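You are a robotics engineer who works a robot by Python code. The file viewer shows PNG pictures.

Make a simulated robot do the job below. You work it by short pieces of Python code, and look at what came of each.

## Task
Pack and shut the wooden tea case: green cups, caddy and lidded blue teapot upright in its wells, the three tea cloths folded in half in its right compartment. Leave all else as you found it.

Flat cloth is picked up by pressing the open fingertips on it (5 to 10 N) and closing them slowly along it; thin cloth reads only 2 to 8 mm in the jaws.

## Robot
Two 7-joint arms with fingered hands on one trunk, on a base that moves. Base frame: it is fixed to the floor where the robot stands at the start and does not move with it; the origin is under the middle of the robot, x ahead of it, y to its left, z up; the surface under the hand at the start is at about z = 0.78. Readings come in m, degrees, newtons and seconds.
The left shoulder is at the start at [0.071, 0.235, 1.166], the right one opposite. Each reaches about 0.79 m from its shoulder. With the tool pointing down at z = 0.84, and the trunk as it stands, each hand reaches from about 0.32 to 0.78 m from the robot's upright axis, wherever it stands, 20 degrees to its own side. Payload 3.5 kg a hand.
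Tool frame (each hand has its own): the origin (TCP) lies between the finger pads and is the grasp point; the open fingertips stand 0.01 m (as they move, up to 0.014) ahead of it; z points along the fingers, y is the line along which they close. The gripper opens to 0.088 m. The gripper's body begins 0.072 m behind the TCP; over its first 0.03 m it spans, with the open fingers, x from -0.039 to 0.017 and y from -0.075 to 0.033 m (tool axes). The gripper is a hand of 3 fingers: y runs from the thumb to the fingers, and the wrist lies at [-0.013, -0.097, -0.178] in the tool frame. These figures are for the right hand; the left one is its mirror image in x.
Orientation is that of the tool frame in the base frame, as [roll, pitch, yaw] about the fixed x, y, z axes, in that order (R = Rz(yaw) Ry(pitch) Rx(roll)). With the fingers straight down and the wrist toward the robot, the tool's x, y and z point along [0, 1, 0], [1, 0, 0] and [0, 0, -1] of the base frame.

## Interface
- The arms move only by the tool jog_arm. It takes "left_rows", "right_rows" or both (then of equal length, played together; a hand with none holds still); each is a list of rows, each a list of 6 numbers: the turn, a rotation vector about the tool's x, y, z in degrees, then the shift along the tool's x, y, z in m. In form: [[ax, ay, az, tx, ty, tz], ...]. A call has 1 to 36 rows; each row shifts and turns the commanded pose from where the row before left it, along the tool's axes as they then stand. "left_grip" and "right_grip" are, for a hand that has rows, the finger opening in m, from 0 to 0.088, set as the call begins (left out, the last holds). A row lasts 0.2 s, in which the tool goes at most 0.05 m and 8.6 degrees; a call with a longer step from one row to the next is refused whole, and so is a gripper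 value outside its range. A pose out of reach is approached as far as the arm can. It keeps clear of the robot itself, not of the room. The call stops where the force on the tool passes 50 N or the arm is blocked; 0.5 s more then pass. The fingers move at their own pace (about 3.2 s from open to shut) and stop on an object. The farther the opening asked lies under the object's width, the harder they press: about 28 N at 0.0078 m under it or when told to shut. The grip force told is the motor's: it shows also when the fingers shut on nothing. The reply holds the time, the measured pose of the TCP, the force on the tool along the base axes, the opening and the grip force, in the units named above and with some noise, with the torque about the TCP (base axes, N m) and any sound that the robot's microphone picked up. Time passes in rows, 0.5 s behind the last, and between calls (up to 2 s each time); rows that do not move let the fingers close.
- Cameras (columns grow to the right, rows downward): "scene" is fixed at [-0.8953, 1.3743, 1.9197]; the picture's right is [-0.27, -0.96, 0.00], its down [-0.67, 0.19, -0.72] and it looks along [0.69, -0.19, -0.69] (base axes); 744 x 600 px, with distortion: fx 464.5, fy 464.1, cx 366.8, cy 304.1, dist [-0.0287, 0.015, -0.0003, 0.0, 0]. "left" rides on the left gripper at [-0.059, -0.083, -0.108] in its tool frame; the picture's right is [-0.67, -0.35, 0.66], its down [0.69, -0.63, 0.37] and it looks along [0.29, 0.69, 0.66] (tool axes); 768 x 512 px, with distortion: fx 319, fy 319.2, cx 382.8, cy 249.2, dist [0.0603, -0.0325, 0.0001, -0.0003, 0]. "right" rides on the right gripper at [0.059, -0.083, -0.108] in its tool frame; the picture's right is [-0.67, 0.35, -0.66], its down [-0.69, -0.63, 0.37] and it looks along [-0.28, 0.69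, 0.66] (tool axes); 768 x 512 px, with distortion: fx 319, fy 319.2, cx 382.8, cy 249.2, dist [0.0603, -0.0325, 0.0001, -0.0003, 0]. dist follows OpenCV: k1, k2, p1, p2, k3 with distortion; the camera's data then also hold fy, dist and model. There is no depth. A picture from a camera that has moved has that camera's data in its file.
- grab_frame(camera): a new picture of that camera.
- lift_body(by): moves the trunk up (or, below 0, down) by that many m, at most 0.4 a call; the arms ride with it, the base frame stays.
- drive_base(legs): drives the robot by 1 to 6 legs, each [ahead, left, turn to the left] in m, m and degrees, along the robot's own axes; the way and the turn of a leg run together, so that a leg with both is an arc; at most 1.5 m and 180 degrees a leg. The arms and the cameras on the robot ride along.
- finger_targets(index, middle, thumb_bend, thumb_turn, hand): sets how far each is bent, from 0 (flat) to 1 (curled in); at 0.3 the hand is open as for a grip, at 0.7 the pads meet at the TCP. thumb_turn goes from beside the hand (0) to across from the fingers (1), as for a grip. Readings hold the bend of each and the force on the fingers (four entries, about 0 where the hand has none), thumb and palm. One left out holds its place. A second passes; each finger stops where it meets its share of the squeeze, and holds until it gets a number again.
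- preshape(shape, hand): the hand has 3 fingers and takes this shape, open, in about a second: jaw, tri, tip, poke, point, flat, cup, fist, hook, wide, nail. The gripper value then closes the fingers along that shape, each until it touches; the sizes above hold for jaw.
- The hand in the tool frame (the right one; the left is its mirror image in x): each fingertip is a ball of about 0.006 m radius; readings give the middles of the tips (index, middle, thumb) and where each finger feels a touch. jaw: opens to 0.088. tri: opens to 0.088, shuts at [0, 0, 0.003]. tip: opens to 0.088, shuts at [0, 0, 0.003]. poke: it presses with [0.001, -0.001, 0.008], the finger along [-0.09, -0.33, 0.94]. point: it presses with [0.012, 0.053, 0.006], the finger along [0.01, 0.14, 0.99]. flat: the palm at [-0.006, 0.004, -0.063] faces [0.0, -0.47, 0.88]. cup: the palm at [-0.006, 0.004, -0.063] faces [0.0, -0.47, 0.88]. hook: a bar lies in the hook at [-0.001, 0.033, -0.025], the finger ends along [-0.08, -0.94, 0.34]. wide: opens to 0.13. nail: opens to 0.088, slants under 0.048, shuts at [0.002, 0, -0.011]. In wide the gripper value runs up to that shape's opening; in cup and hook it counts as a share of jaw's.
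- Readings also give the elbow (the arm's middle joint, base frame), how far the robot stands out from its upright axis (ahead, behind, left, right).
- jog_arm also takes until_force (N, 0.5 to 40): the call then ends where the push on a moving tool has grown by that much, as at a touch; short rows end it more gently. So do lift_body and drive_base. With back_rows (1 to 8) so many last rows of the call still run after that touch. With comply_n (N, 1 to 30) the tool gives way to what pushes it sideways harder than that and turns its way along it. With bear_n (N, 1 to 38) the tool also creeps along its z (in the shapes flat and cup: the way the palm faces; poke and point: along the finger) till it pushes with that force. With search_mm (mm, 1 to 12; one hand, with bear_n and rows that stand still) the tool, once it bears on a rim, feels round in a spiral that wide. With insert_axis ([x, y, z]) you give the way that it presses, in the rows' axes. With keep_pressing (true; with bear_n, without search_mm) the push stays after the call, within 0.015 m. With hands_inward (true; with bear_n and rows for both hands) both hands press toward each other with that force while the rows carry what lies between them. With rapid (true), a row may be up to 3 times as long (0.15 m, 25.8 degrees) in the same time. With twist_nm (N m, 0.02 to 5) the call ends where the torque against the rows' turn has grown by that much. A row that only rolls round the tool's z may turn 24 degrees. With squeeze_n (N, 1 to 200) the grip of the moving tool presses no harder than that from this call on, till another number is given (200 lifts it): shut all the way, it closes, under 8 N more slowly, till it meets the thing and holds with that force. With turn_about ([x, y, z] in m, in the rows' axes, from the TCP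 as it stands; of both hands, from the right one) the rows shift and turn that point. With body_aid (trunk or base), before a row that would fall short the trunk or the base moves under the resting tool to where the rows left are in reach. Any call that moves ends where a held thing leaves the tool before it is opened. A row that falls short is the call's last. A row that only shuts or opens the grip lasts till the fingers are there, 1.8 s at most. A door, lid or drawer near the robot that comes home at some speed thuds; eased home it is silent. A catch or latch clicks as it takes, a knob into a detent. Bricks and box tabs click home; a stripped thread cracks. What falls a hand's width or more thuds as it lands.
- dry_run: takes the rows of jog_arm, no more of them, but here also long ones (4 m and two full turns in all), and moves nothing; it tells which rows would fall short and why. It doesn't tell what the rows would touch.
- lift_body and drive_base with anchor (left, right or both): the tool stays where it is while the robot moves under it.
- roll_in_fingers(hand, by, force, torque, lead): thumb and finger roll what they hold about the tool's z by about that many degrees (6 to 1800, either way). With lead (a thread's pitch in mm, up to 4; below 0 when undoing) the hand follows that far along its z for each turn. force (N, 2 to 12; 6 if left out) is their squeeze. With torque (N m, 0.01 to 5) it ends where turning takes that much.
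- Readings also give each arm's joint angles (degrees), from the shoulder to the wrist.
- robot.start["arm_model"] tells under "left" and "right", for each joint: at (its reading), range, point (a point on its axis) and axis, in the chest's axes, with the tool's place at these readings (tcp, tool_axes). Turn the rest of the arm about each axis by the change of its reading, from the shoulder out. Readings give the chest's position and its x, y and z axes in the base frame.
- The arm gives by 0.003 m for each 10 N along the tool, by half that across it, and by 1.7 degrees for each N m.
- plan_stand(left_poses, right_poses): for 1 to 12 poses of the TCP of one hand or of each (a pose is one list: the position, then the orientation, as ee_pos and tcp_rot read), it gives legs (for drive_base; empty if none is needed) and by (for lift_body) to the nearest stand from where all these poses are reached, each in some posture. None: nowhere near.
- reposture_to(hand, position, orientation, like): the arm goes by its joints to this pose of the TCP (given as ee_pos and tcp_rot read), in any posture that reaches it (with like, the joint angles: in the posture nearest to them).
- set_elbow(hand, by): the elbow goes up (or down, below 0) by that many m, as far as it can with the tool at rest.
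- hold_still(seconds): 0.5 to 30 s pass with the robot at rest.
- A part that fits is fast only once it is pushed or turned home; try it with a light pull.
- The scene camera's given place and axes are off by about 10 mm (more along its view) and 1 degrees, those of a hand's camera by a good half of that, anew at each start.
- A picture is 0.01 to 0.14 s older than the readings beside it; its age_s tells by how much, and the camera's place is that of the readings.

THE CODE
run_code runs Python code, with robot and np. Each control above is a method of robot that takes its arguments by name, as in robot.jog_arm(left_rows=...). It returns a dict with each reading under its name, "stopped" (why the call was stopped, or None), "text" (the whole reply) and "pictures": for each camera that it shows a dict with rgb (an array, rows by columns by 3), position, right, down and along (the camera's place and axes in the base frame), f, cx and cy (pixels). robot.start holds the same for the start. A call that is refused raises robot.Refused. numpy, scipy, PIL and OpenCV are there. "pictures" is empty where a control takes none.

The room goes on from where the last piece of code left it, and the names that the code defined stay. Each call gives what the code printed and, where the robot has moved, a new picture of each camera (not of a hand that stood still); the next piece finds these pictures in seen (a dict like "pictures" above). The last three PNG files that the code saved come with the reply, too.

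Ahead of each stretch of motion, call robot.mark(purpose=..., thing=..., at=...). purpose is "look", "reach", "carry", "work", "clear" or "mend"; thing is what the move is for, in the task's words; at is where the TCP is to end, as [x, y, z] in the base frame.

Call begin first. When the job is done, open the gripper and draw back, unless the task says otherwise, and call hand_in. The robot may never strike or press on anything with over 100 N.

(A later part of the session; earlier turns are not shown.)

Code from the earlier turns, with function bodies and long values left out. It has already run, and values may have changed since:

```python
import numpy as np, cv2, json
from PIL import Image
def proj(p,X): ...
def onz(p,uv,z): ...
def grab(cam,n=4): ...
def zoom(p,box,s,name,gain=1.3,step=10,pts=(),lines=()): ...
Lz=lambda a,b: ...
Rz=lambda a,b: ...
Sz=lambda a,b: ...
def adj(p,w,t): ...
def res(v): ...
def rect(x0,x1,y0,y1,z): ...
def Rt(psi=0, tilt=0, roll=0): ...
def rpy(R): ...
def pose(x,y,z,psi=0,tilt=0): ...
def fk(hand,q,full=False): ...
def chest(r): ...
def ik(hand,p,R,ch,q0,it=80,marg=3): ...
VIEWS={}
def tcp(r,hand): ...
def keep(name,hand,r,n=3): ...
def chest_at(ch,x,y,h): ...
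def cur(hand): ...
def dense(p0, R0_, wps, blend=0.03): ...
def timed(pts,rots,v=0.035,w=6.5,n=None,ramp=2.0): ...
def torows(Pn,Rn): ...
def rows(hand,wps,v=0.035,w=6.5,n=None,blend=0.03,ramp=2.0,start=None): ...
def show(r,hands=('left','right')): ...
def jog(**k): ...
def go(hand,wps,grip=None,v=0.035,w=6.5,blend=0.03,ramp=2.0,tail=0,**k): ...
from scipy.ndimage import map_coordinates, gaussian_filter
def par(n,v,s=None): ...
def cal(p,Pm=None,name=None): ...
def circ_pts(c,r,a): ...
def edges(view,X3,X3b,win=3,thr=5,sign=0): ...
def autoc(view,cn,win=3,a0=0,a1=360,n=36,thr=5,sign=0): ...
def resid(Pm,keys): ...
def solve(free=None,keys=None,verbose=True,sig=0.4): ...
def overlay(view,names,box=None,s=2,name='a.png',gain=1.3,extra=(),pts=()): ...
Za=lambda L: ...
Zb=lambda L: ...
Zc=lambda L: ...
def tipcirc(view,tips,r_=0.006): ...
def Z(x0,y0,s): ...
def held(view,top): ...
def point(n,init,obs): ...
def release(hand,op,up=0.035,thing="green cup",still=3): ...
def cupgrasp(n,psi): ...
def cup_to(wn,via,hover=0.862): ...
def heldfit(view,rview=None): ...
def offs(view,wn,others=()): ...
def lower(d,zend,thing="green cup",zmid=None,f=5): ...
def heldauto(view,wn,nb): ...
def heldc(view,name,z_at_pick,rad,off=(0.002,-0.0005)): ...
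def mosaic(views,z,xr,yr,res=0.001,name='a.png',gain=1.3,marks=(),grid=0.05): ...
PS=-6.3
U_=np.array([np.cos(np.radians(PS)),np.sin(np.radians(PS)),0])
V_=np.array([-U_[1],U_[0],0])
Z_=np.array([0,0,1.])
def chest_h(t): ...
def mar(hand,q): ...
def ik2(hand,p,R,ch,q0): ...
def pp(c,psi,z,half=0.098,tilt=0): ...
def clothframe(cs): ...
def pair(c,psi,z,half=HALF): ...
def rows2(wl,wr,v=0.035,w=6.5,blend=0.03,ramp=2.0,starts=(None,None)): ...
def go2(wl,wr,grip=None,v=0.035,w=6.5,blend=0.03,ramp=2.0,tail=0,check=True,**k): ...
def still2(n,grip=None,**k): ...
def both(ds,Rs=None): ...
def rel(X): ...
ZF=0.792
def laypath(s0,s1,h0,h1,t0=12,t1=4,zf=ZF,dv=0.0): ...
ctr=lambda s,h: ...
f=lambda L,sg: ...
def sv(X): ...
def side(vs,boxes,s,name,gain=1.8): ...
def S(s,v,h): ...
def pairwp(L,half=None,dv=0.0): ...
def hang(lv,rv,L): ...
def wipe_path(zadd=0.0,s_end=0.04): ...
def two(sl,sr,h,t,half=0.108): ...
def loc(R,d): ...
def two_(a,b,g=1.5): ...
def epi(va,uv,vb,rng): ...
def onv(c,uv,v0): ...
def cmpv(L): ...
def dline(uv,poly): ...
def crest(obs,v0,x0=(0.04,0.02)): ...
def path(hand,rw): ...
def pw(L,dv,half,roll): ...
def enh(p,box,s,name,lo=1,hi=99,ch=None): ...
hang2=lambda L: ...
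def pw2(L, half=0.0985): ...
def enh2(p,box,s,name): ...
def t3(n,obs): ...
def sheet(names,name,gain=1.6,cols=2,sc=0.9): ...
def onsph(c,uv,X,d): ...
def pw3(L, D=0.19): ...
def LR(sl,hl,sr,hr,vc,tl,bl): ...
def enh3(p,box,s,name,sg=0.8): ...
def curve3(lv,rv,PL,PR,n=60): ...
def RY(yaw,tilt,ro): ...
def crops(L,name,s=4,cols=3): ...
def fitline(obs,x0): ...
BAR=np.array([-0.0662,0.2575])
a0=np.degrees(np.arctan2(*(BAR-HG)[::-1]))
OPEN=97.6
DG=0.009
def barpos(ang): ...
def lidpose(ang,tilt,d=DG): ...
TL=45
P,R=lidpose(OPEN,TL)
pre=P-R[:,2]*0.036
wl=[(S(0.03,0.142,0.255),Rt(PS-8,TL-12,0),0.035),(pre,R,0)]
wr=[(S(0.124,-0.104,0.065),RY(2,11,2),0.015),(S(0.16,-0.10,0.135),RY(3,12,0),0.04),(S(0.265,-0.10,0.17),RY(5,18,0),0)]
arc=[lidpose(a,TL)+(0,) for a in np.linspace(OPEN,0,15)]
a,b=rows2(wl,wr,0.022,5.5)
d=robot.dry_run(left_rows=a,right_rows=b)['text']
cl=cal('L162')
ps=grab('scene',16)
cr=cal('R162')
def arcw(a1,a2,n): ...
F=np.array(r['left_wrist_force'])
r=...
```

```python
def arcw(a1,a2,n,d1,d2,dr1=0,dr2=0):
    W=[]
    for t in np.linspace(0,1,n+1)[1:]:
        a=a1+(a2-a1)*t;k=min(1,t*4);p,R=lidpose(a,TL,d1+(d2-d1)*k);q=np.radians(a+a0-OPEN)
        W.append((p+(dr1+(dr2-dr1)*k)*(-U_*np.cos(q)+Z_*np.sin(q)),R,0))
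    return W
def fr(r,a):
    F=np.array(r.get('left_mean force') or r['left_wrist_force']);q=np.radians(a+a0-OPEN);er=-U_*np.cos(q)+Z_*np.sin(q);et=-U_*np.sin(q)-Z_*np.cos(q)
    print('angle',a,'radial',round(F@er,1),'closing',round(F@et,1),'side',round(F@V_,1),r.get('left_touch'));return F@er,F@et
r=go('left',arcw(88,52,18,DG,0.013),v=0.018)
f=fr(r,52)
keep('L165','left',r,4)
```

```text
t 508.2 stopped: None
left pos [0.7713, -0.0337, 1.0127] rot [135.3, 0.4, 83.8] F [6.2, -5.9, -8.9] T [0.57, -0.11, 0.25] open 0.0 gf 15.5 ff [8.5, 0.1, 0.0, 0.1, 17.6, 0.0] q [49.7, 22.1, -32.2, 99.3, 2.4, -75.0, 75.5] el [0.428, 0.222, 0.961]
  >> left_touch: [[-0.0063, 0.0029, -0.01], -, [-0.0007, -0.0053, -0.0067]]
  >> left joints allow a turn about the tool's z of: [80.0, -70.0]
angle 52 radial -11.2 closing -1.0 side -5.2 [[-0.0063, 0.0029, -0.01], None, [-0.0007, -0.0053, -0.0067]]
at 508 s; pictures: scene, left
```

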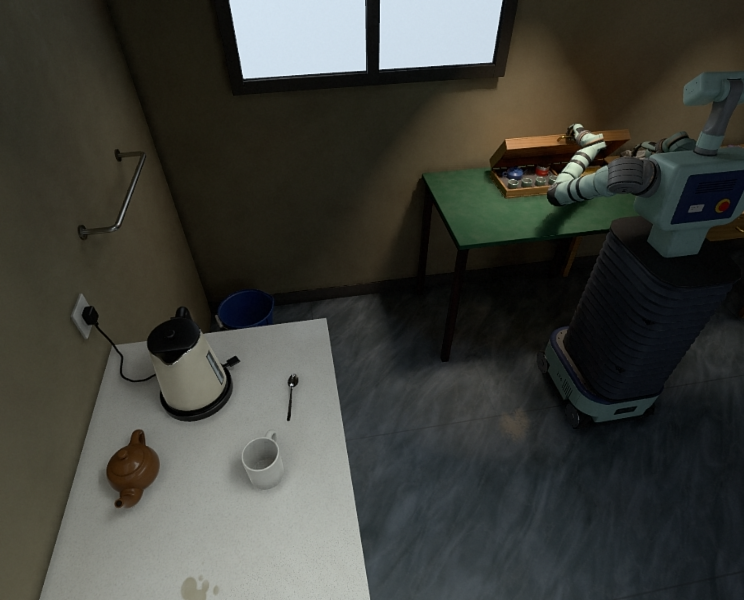

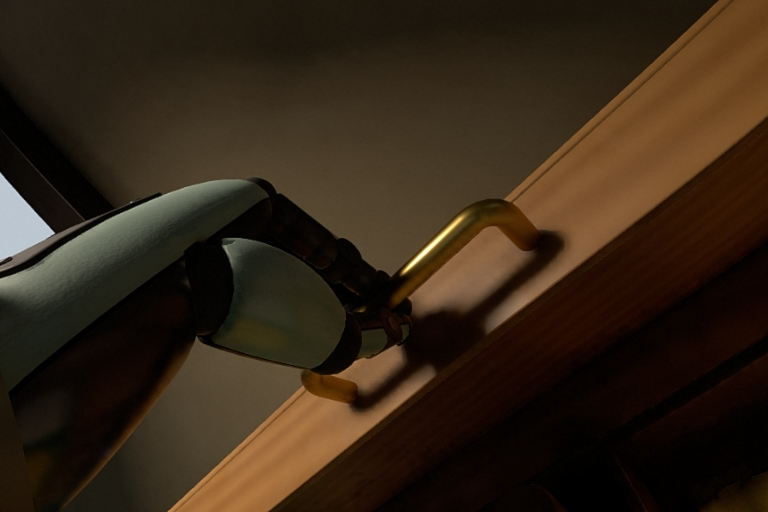

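```python
C2=np.array([-0.014,0.030])
def barnow(d=0.008):
    p,R=cur('left');b=sv(p-R[:,2]*d);x=np.array([b[0],b[2]])-C2;return np.linalg.norm(x),np.degrees(np.arctan2(x[1],x[0])),b
def arc2(q2,dr,n=20,d=0.008,dv=0):
    r0,q0,b=barnow(d);W=[];R=Rt(PS,TL,0)
    for t in np.linspace(0,1,n+1)[1:]:
        q=np.radians(q0+(q2-q0)*t);k=min(1,t*5);rr=r0+dr*k
        W.append((S(C2[0]+rr*np.cos(q),b[1]+dv*k,C2[1]+rr*np.sin(q))+R[:,2]*d,R,0))
    return W
print(barnow())
r=go('left',arc2(19,-0.0033,dv=-0.0005),v=0.018,tail=2)
print(barnow());f=fr(r,barnow()[1]-6)
keep('L166','left',r,4);keep('R166','right',r,6)
zoom(VIEWS['R166'],(0,0,768,512),1.5,'b.png',gain=1.6,step=50)
```

```text
(np.float64(0.2313979256605383), np.float64(57.88963151405998), array([0.109, 0.151, 0.226]))
t 511.0 stopped: None
left pos [0.6791, -0.0225, 0.8931] rot [135.0, 0.1, 83.6] F [7.7, -5.5, -2.4] T [0.45, 0.31, 0.32] open 0.0 gf 14.8 ff [7.9, 0.1, 0.1, 0.0, 15.0, 0.0] q [30.0, 23.0, -41.9, 107.9, -18.4, -71.3, 86.6] el [0.3409, 0.256, 0.898]
  >> left_mean force: [6.97, -4.6, -2.73]
  >> left_touch: [[-0.007, 0.0045, -0.0112], -, [-0.0001, -0.0038, -0.0036]]
  >> right_mean force: [0.73, 1.67, -0.18]
  >> left joints allow a turn about the tool's z of: [130.0, -50.0]
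(np.float64(0.2293141949378625), np.float64(19.620209641544406), array([0.202, 0.152, 0.107]))
angle 13.620209641544406 radial -7.9 closing 0.1 side -3.8 [[-0.007, 0.0045, -0.0112], None, [-0.0001, -0.0038, -0.0036]]
at 511 s; pictures: scene, left, b.png
```

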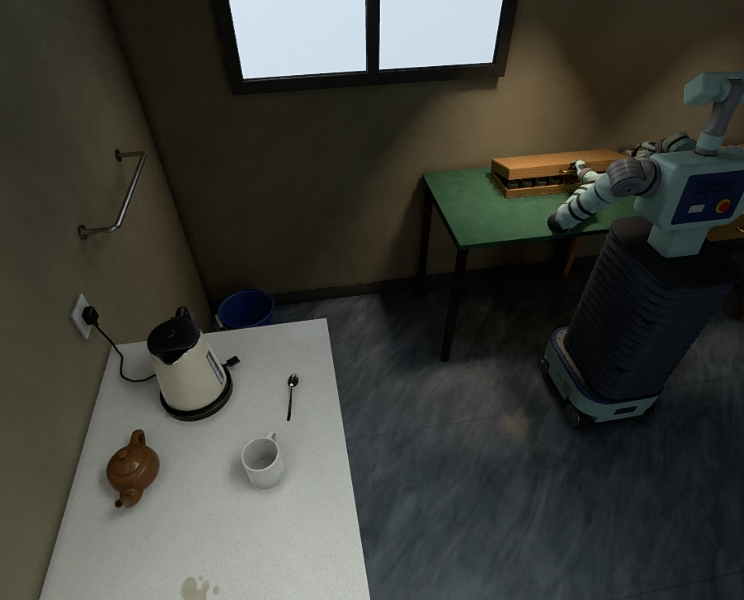

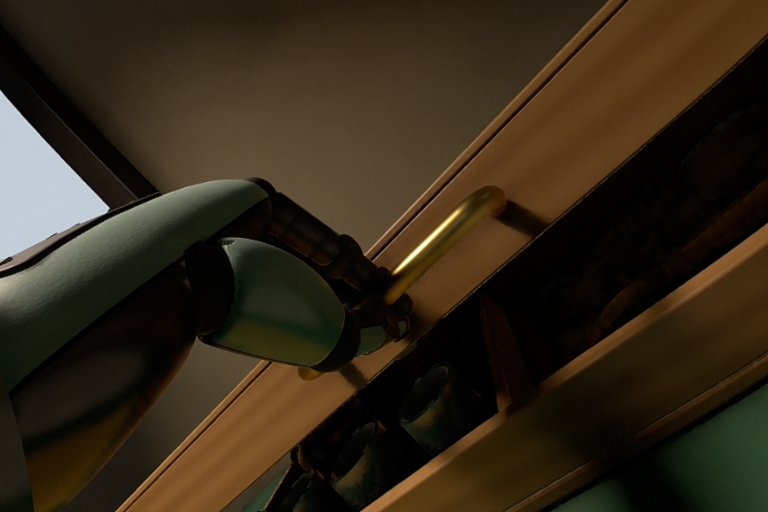

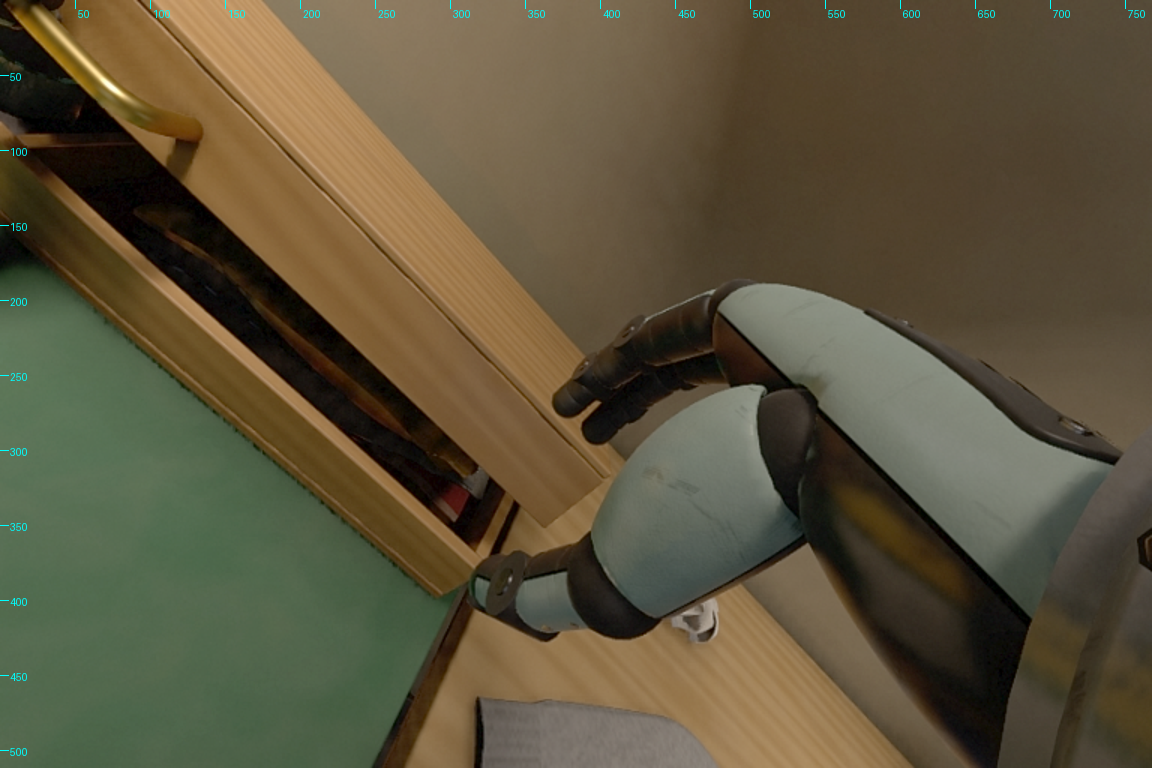

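```python
r=go('left',arc2(4.9,-0.0022,n=10,dv=-0.0005),v=0.0045,until_force=8,tail=2)
print(barnow());f=fr(r,barnow()[1]-6)
print([l for l in r['text'].split('\n') if 'sound' in l or 'heard' in l or 'click' in l or 'thud' in l])
keep('L167','left',r,8);keep('R167','right',r,8)
zoom(VIEWS['R167'],(0,0,768,512),1.5,'b.png',gain=1.6,step=50)
zoom(VIEWS['L167'],(0,0,768,512),1.5,'a.png',gain=1.8,step=50)
```

```text
t 514.5 stopped: None
left pos [0.6685, -0.0216, 0.8365] rot [135.1, 0.0, 83.5] F [5.2, -3.4, -0.8] T [0.34, 0.11, 0.19] open 0.0 gf 15.6 ff [8.3, 0.0, 0.0, 0.1, 2.0, 0.0] q [26.5, 22.4, -45.5, 101.0, -29.0, -65.8, 94.4] el [0.322, 0.257, 0.888]
  >> left_mean force: [5.36, -3.19, -0.88]
  >> left_touch: [[-0.006, 0.0047, -0.0133], -, [0.0002, -0.0063, -0.0149]]
  >> right_mean force: [0.42, 1.74, 0.28]
  >> left joints allow a turn about the tool's z of: [140.0, -50.0]
(np.float64(0.2278793540450736), np.float64(5.03508467945667), array([0.213, 0.152, 0.05 ]))
angle -0.9649153205433301 radial -5.7 closing 0.4 side -2.6 [[-0.006, 0.0047, -0.0133], None, [0.0002, -0.0063, -0.0149]]
[]
at 515 s; pictures: scene, left, b.png, a.png
```

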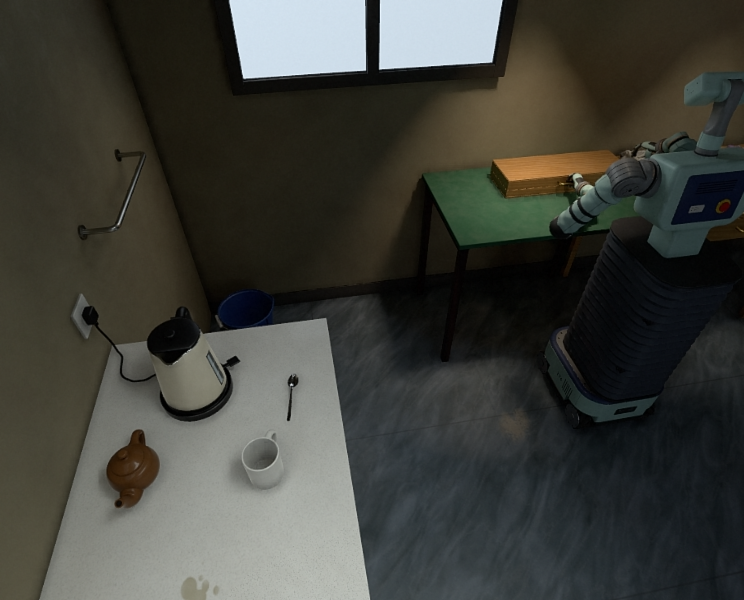

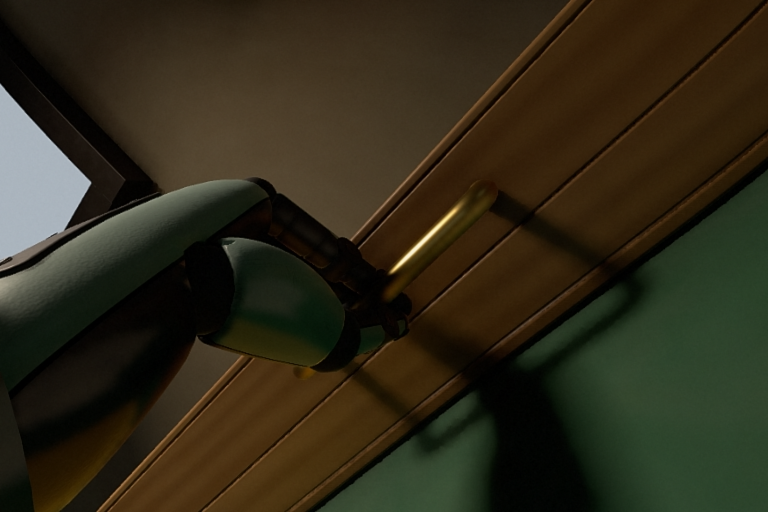

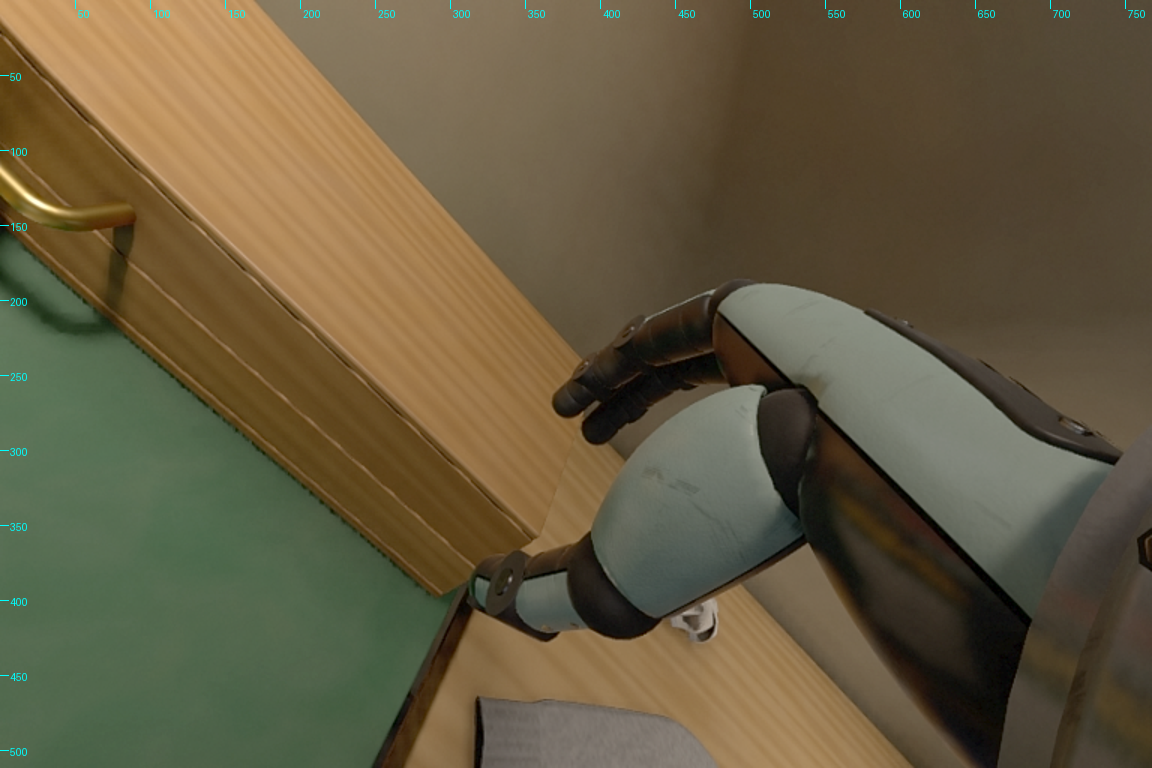

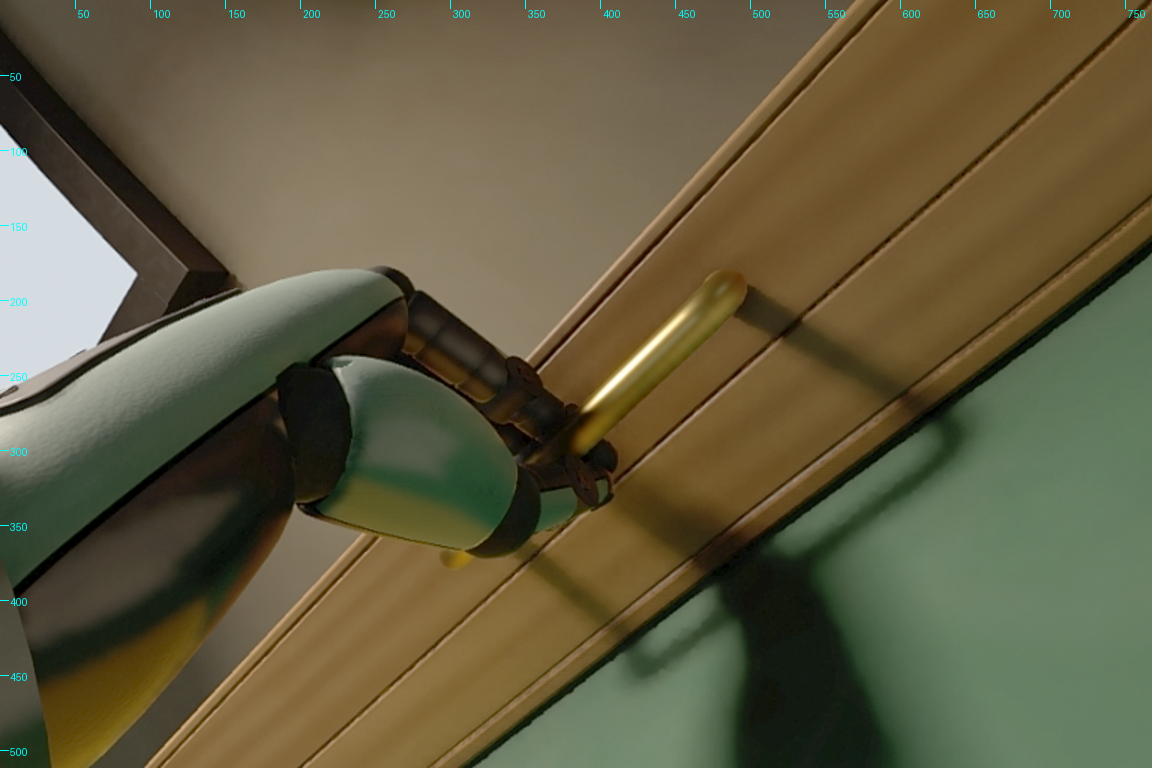

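```python
robot.mark(purpose='clear',thing='lid handle of the tea case',at=list(map(float,S(0.30,0.16,0.17))))
a=[[0,0,0,0,0,-0.0012]]*5+[[0,0,0,0,0,-0.005],[0,0,0,0,0,-0.011],[0,0,0,0,0,-0.014]]
r=jog(left_rows=a,left_grip=0.022)
print(sv(cur('left')[0]),r.get('left_touch'))
if r['stopped'] is None and np.linalg.norm(r['left_wrist_force'])<7:
    r=go('left',[(S(0.30,0.16,0.17),Rt(PS,32,0),0)],grip=0.06,v=0.025,w=5,tail=2)
keep('L168','left',r,8);keep('R168','right',r,8)
zoom(VIEWS['L168'],(0,0,768,512),1.5,'a.png',gain=1.8,step=50)
zoom(VIEWS['R168'],(0,0,768,512),1.5,'b.png',gain=1.6,step=50)
ps=grab('scene',16);zoom(ps,(400,100,700,280),4.2,'c.png',gain=1.4,step=20)
```

```text
t 516.5 stopped: None
left pos [0.6425, -0.0187, 0.8599] rot [135.1, -0.1, 83.4] F [0.2, -1.7, -0.8] T [0.48, -0.01, -0.08] open 0.0225 gf 0.0 ff [0.1, 0.1, 0.1, 0.0, 0.0, 0.0] q [24.0, 23.4, -45.4, 109.4, -25.6, -70.5, 90.6] el [0.309, 0.265, 0.885]
  >> left joints allow a turn about the tool's z of: [140.0, -50.0]
[0.233 0.152 0.068] None
t 518.4 stopped: None
left pos [0.5771, -0.0042, 0.9611] rot [148.0, -0.4, 83.8] F [1.8, -1.1, -0.9] T [0.27, 0.14, -0.18] open 0.0614 gf 0.0 ff [0.1, 0.0, 0.0, 0.1, 0.1, 0.1] q [22.9, 12.9, -33.7, 135.1, 7.0, -104.1, 68.6] el [0.299, 0.218, 0.872]
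  >> left_mean force: [1.53, -1.31, -0.68]
  >> right_mean force: [-0.62, -0.71, -0.4]
  >> left joints allow a turn about the tool's z of: [330.0, -30.0]
at 518 s; pictures: scene, left, a.png, b.png, c.png
```

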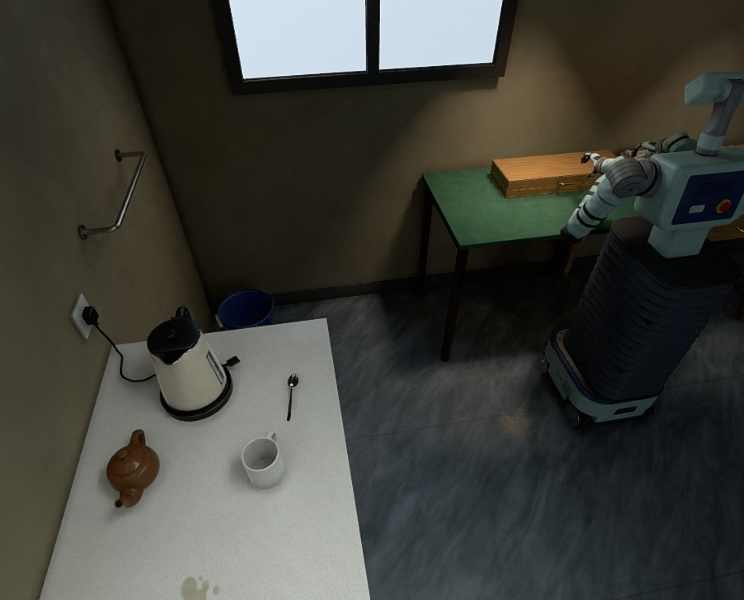

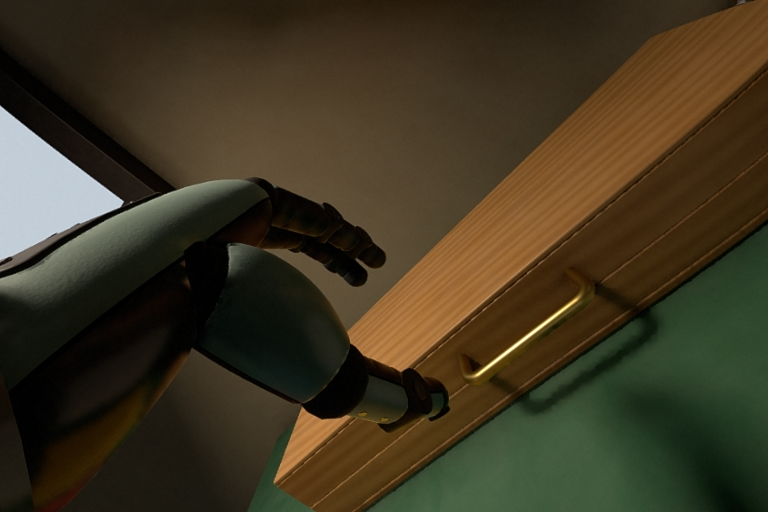

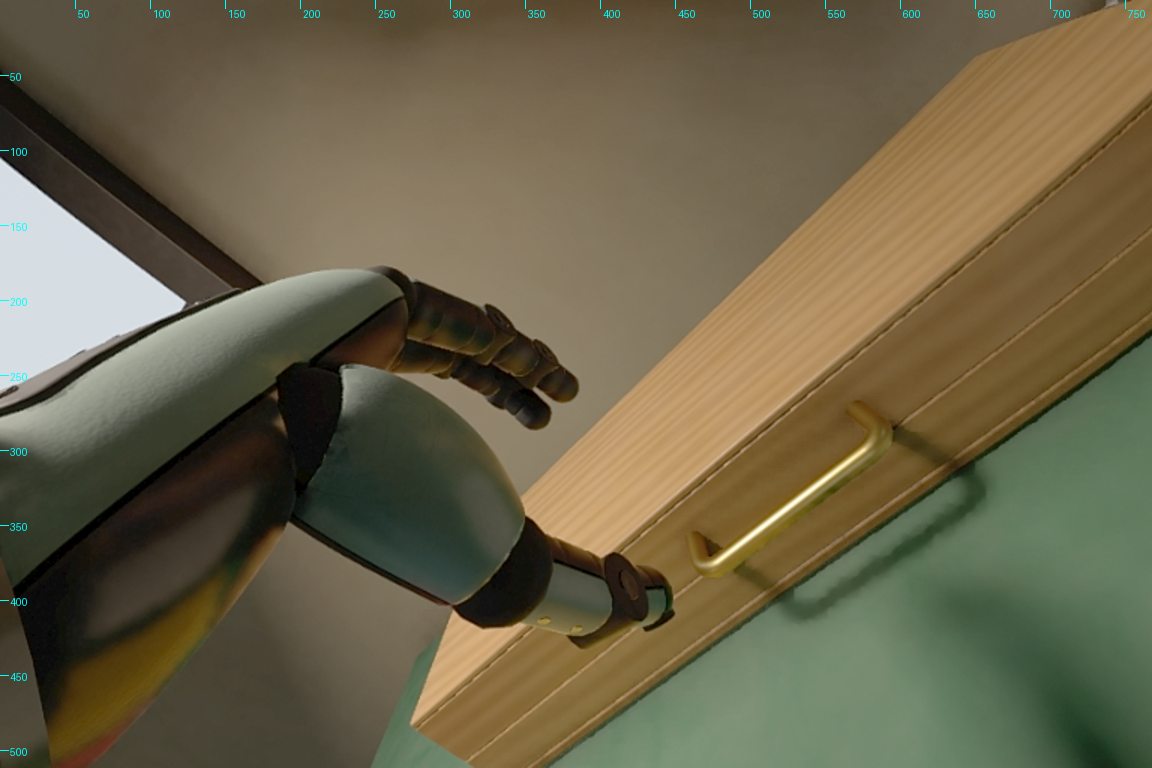

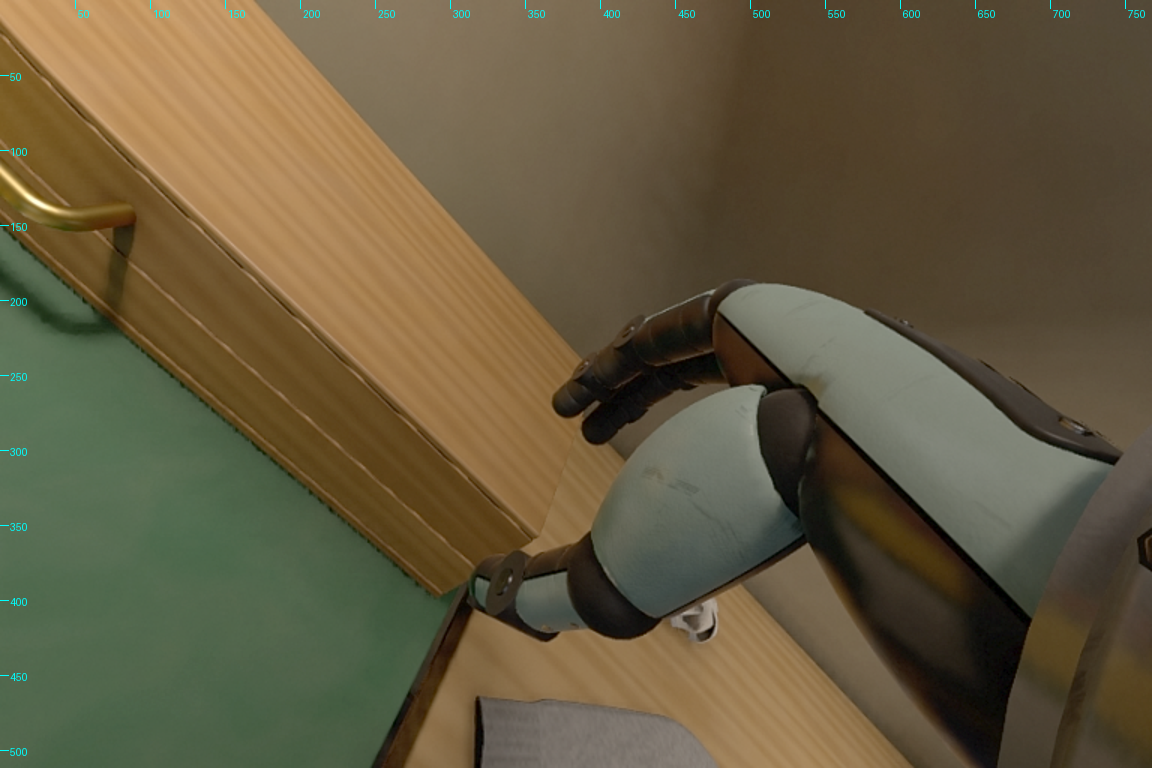

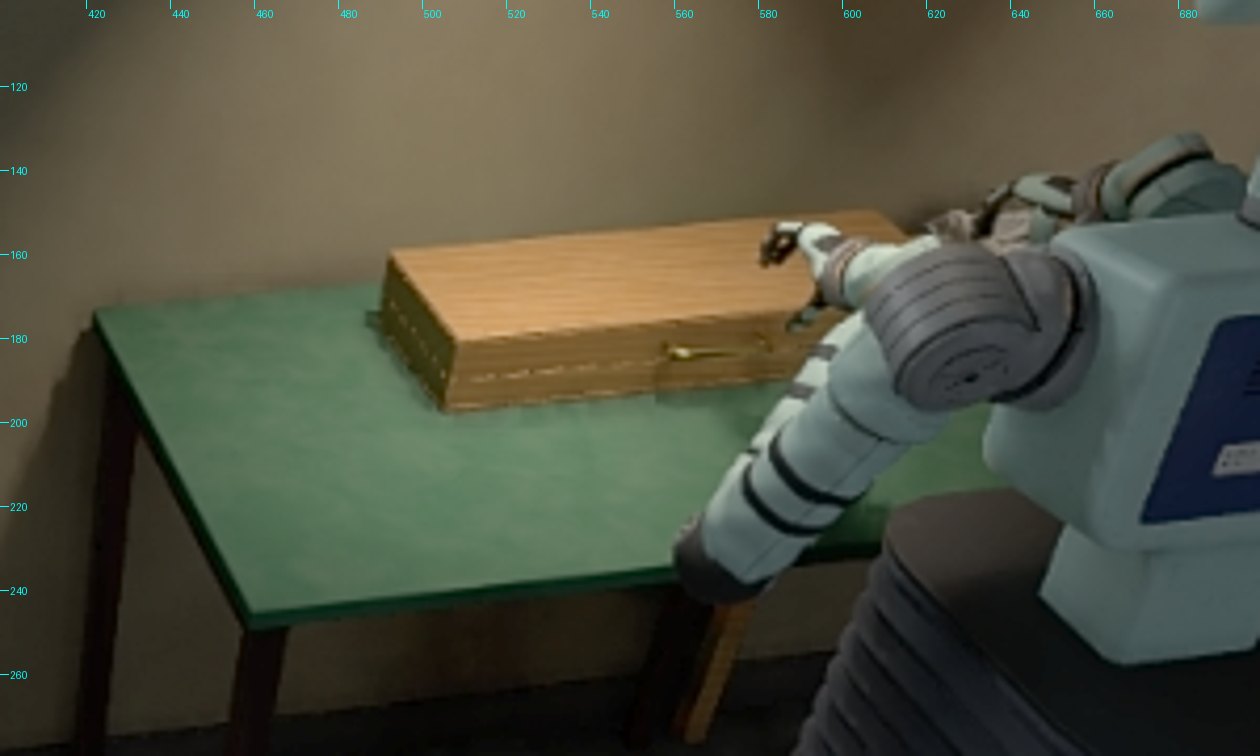

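```python
p0=robot.start['pictures']['scene']['rgb'];p1=grab('scene',8)['rgb']
g=lambda a:(255*(a/255.)**(1/1.5)).astype(np.uint8)
Image.fromarray(np.hstack([g(p0),g(p1)])).save('a.png')
d=np.abs(gaussian_filter(p0.astype(float),(1,1,0))-gaussian_filter(p1.astype(float),(1,1,0))).max(2)
Image.fromarray(np.clip(d*5,0,255).astype(np.uint8)).save('b.png')
```

```text
at 518 s; pictures: a.png, b.png
```

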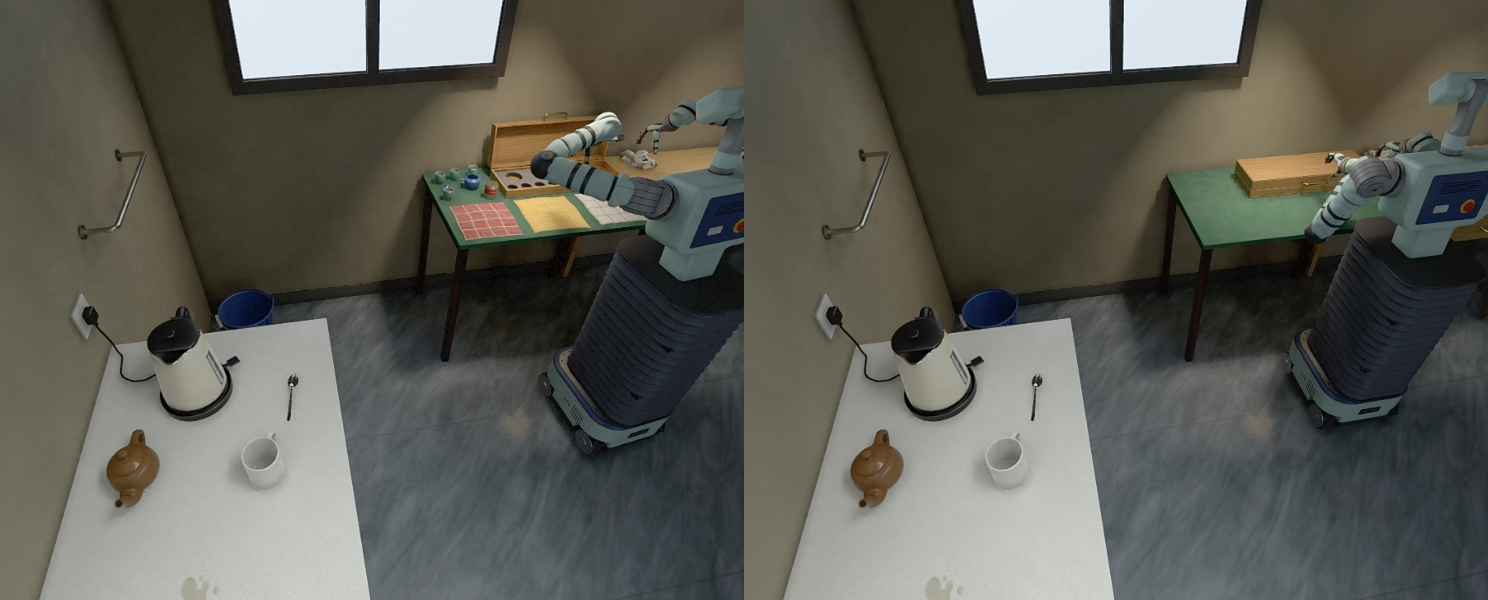

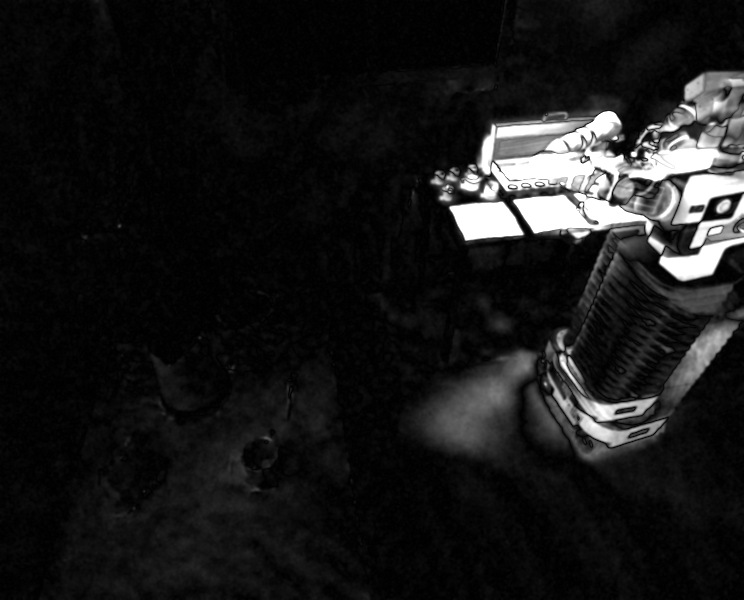

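Request:
hand_in()

```text
Handed in.
```

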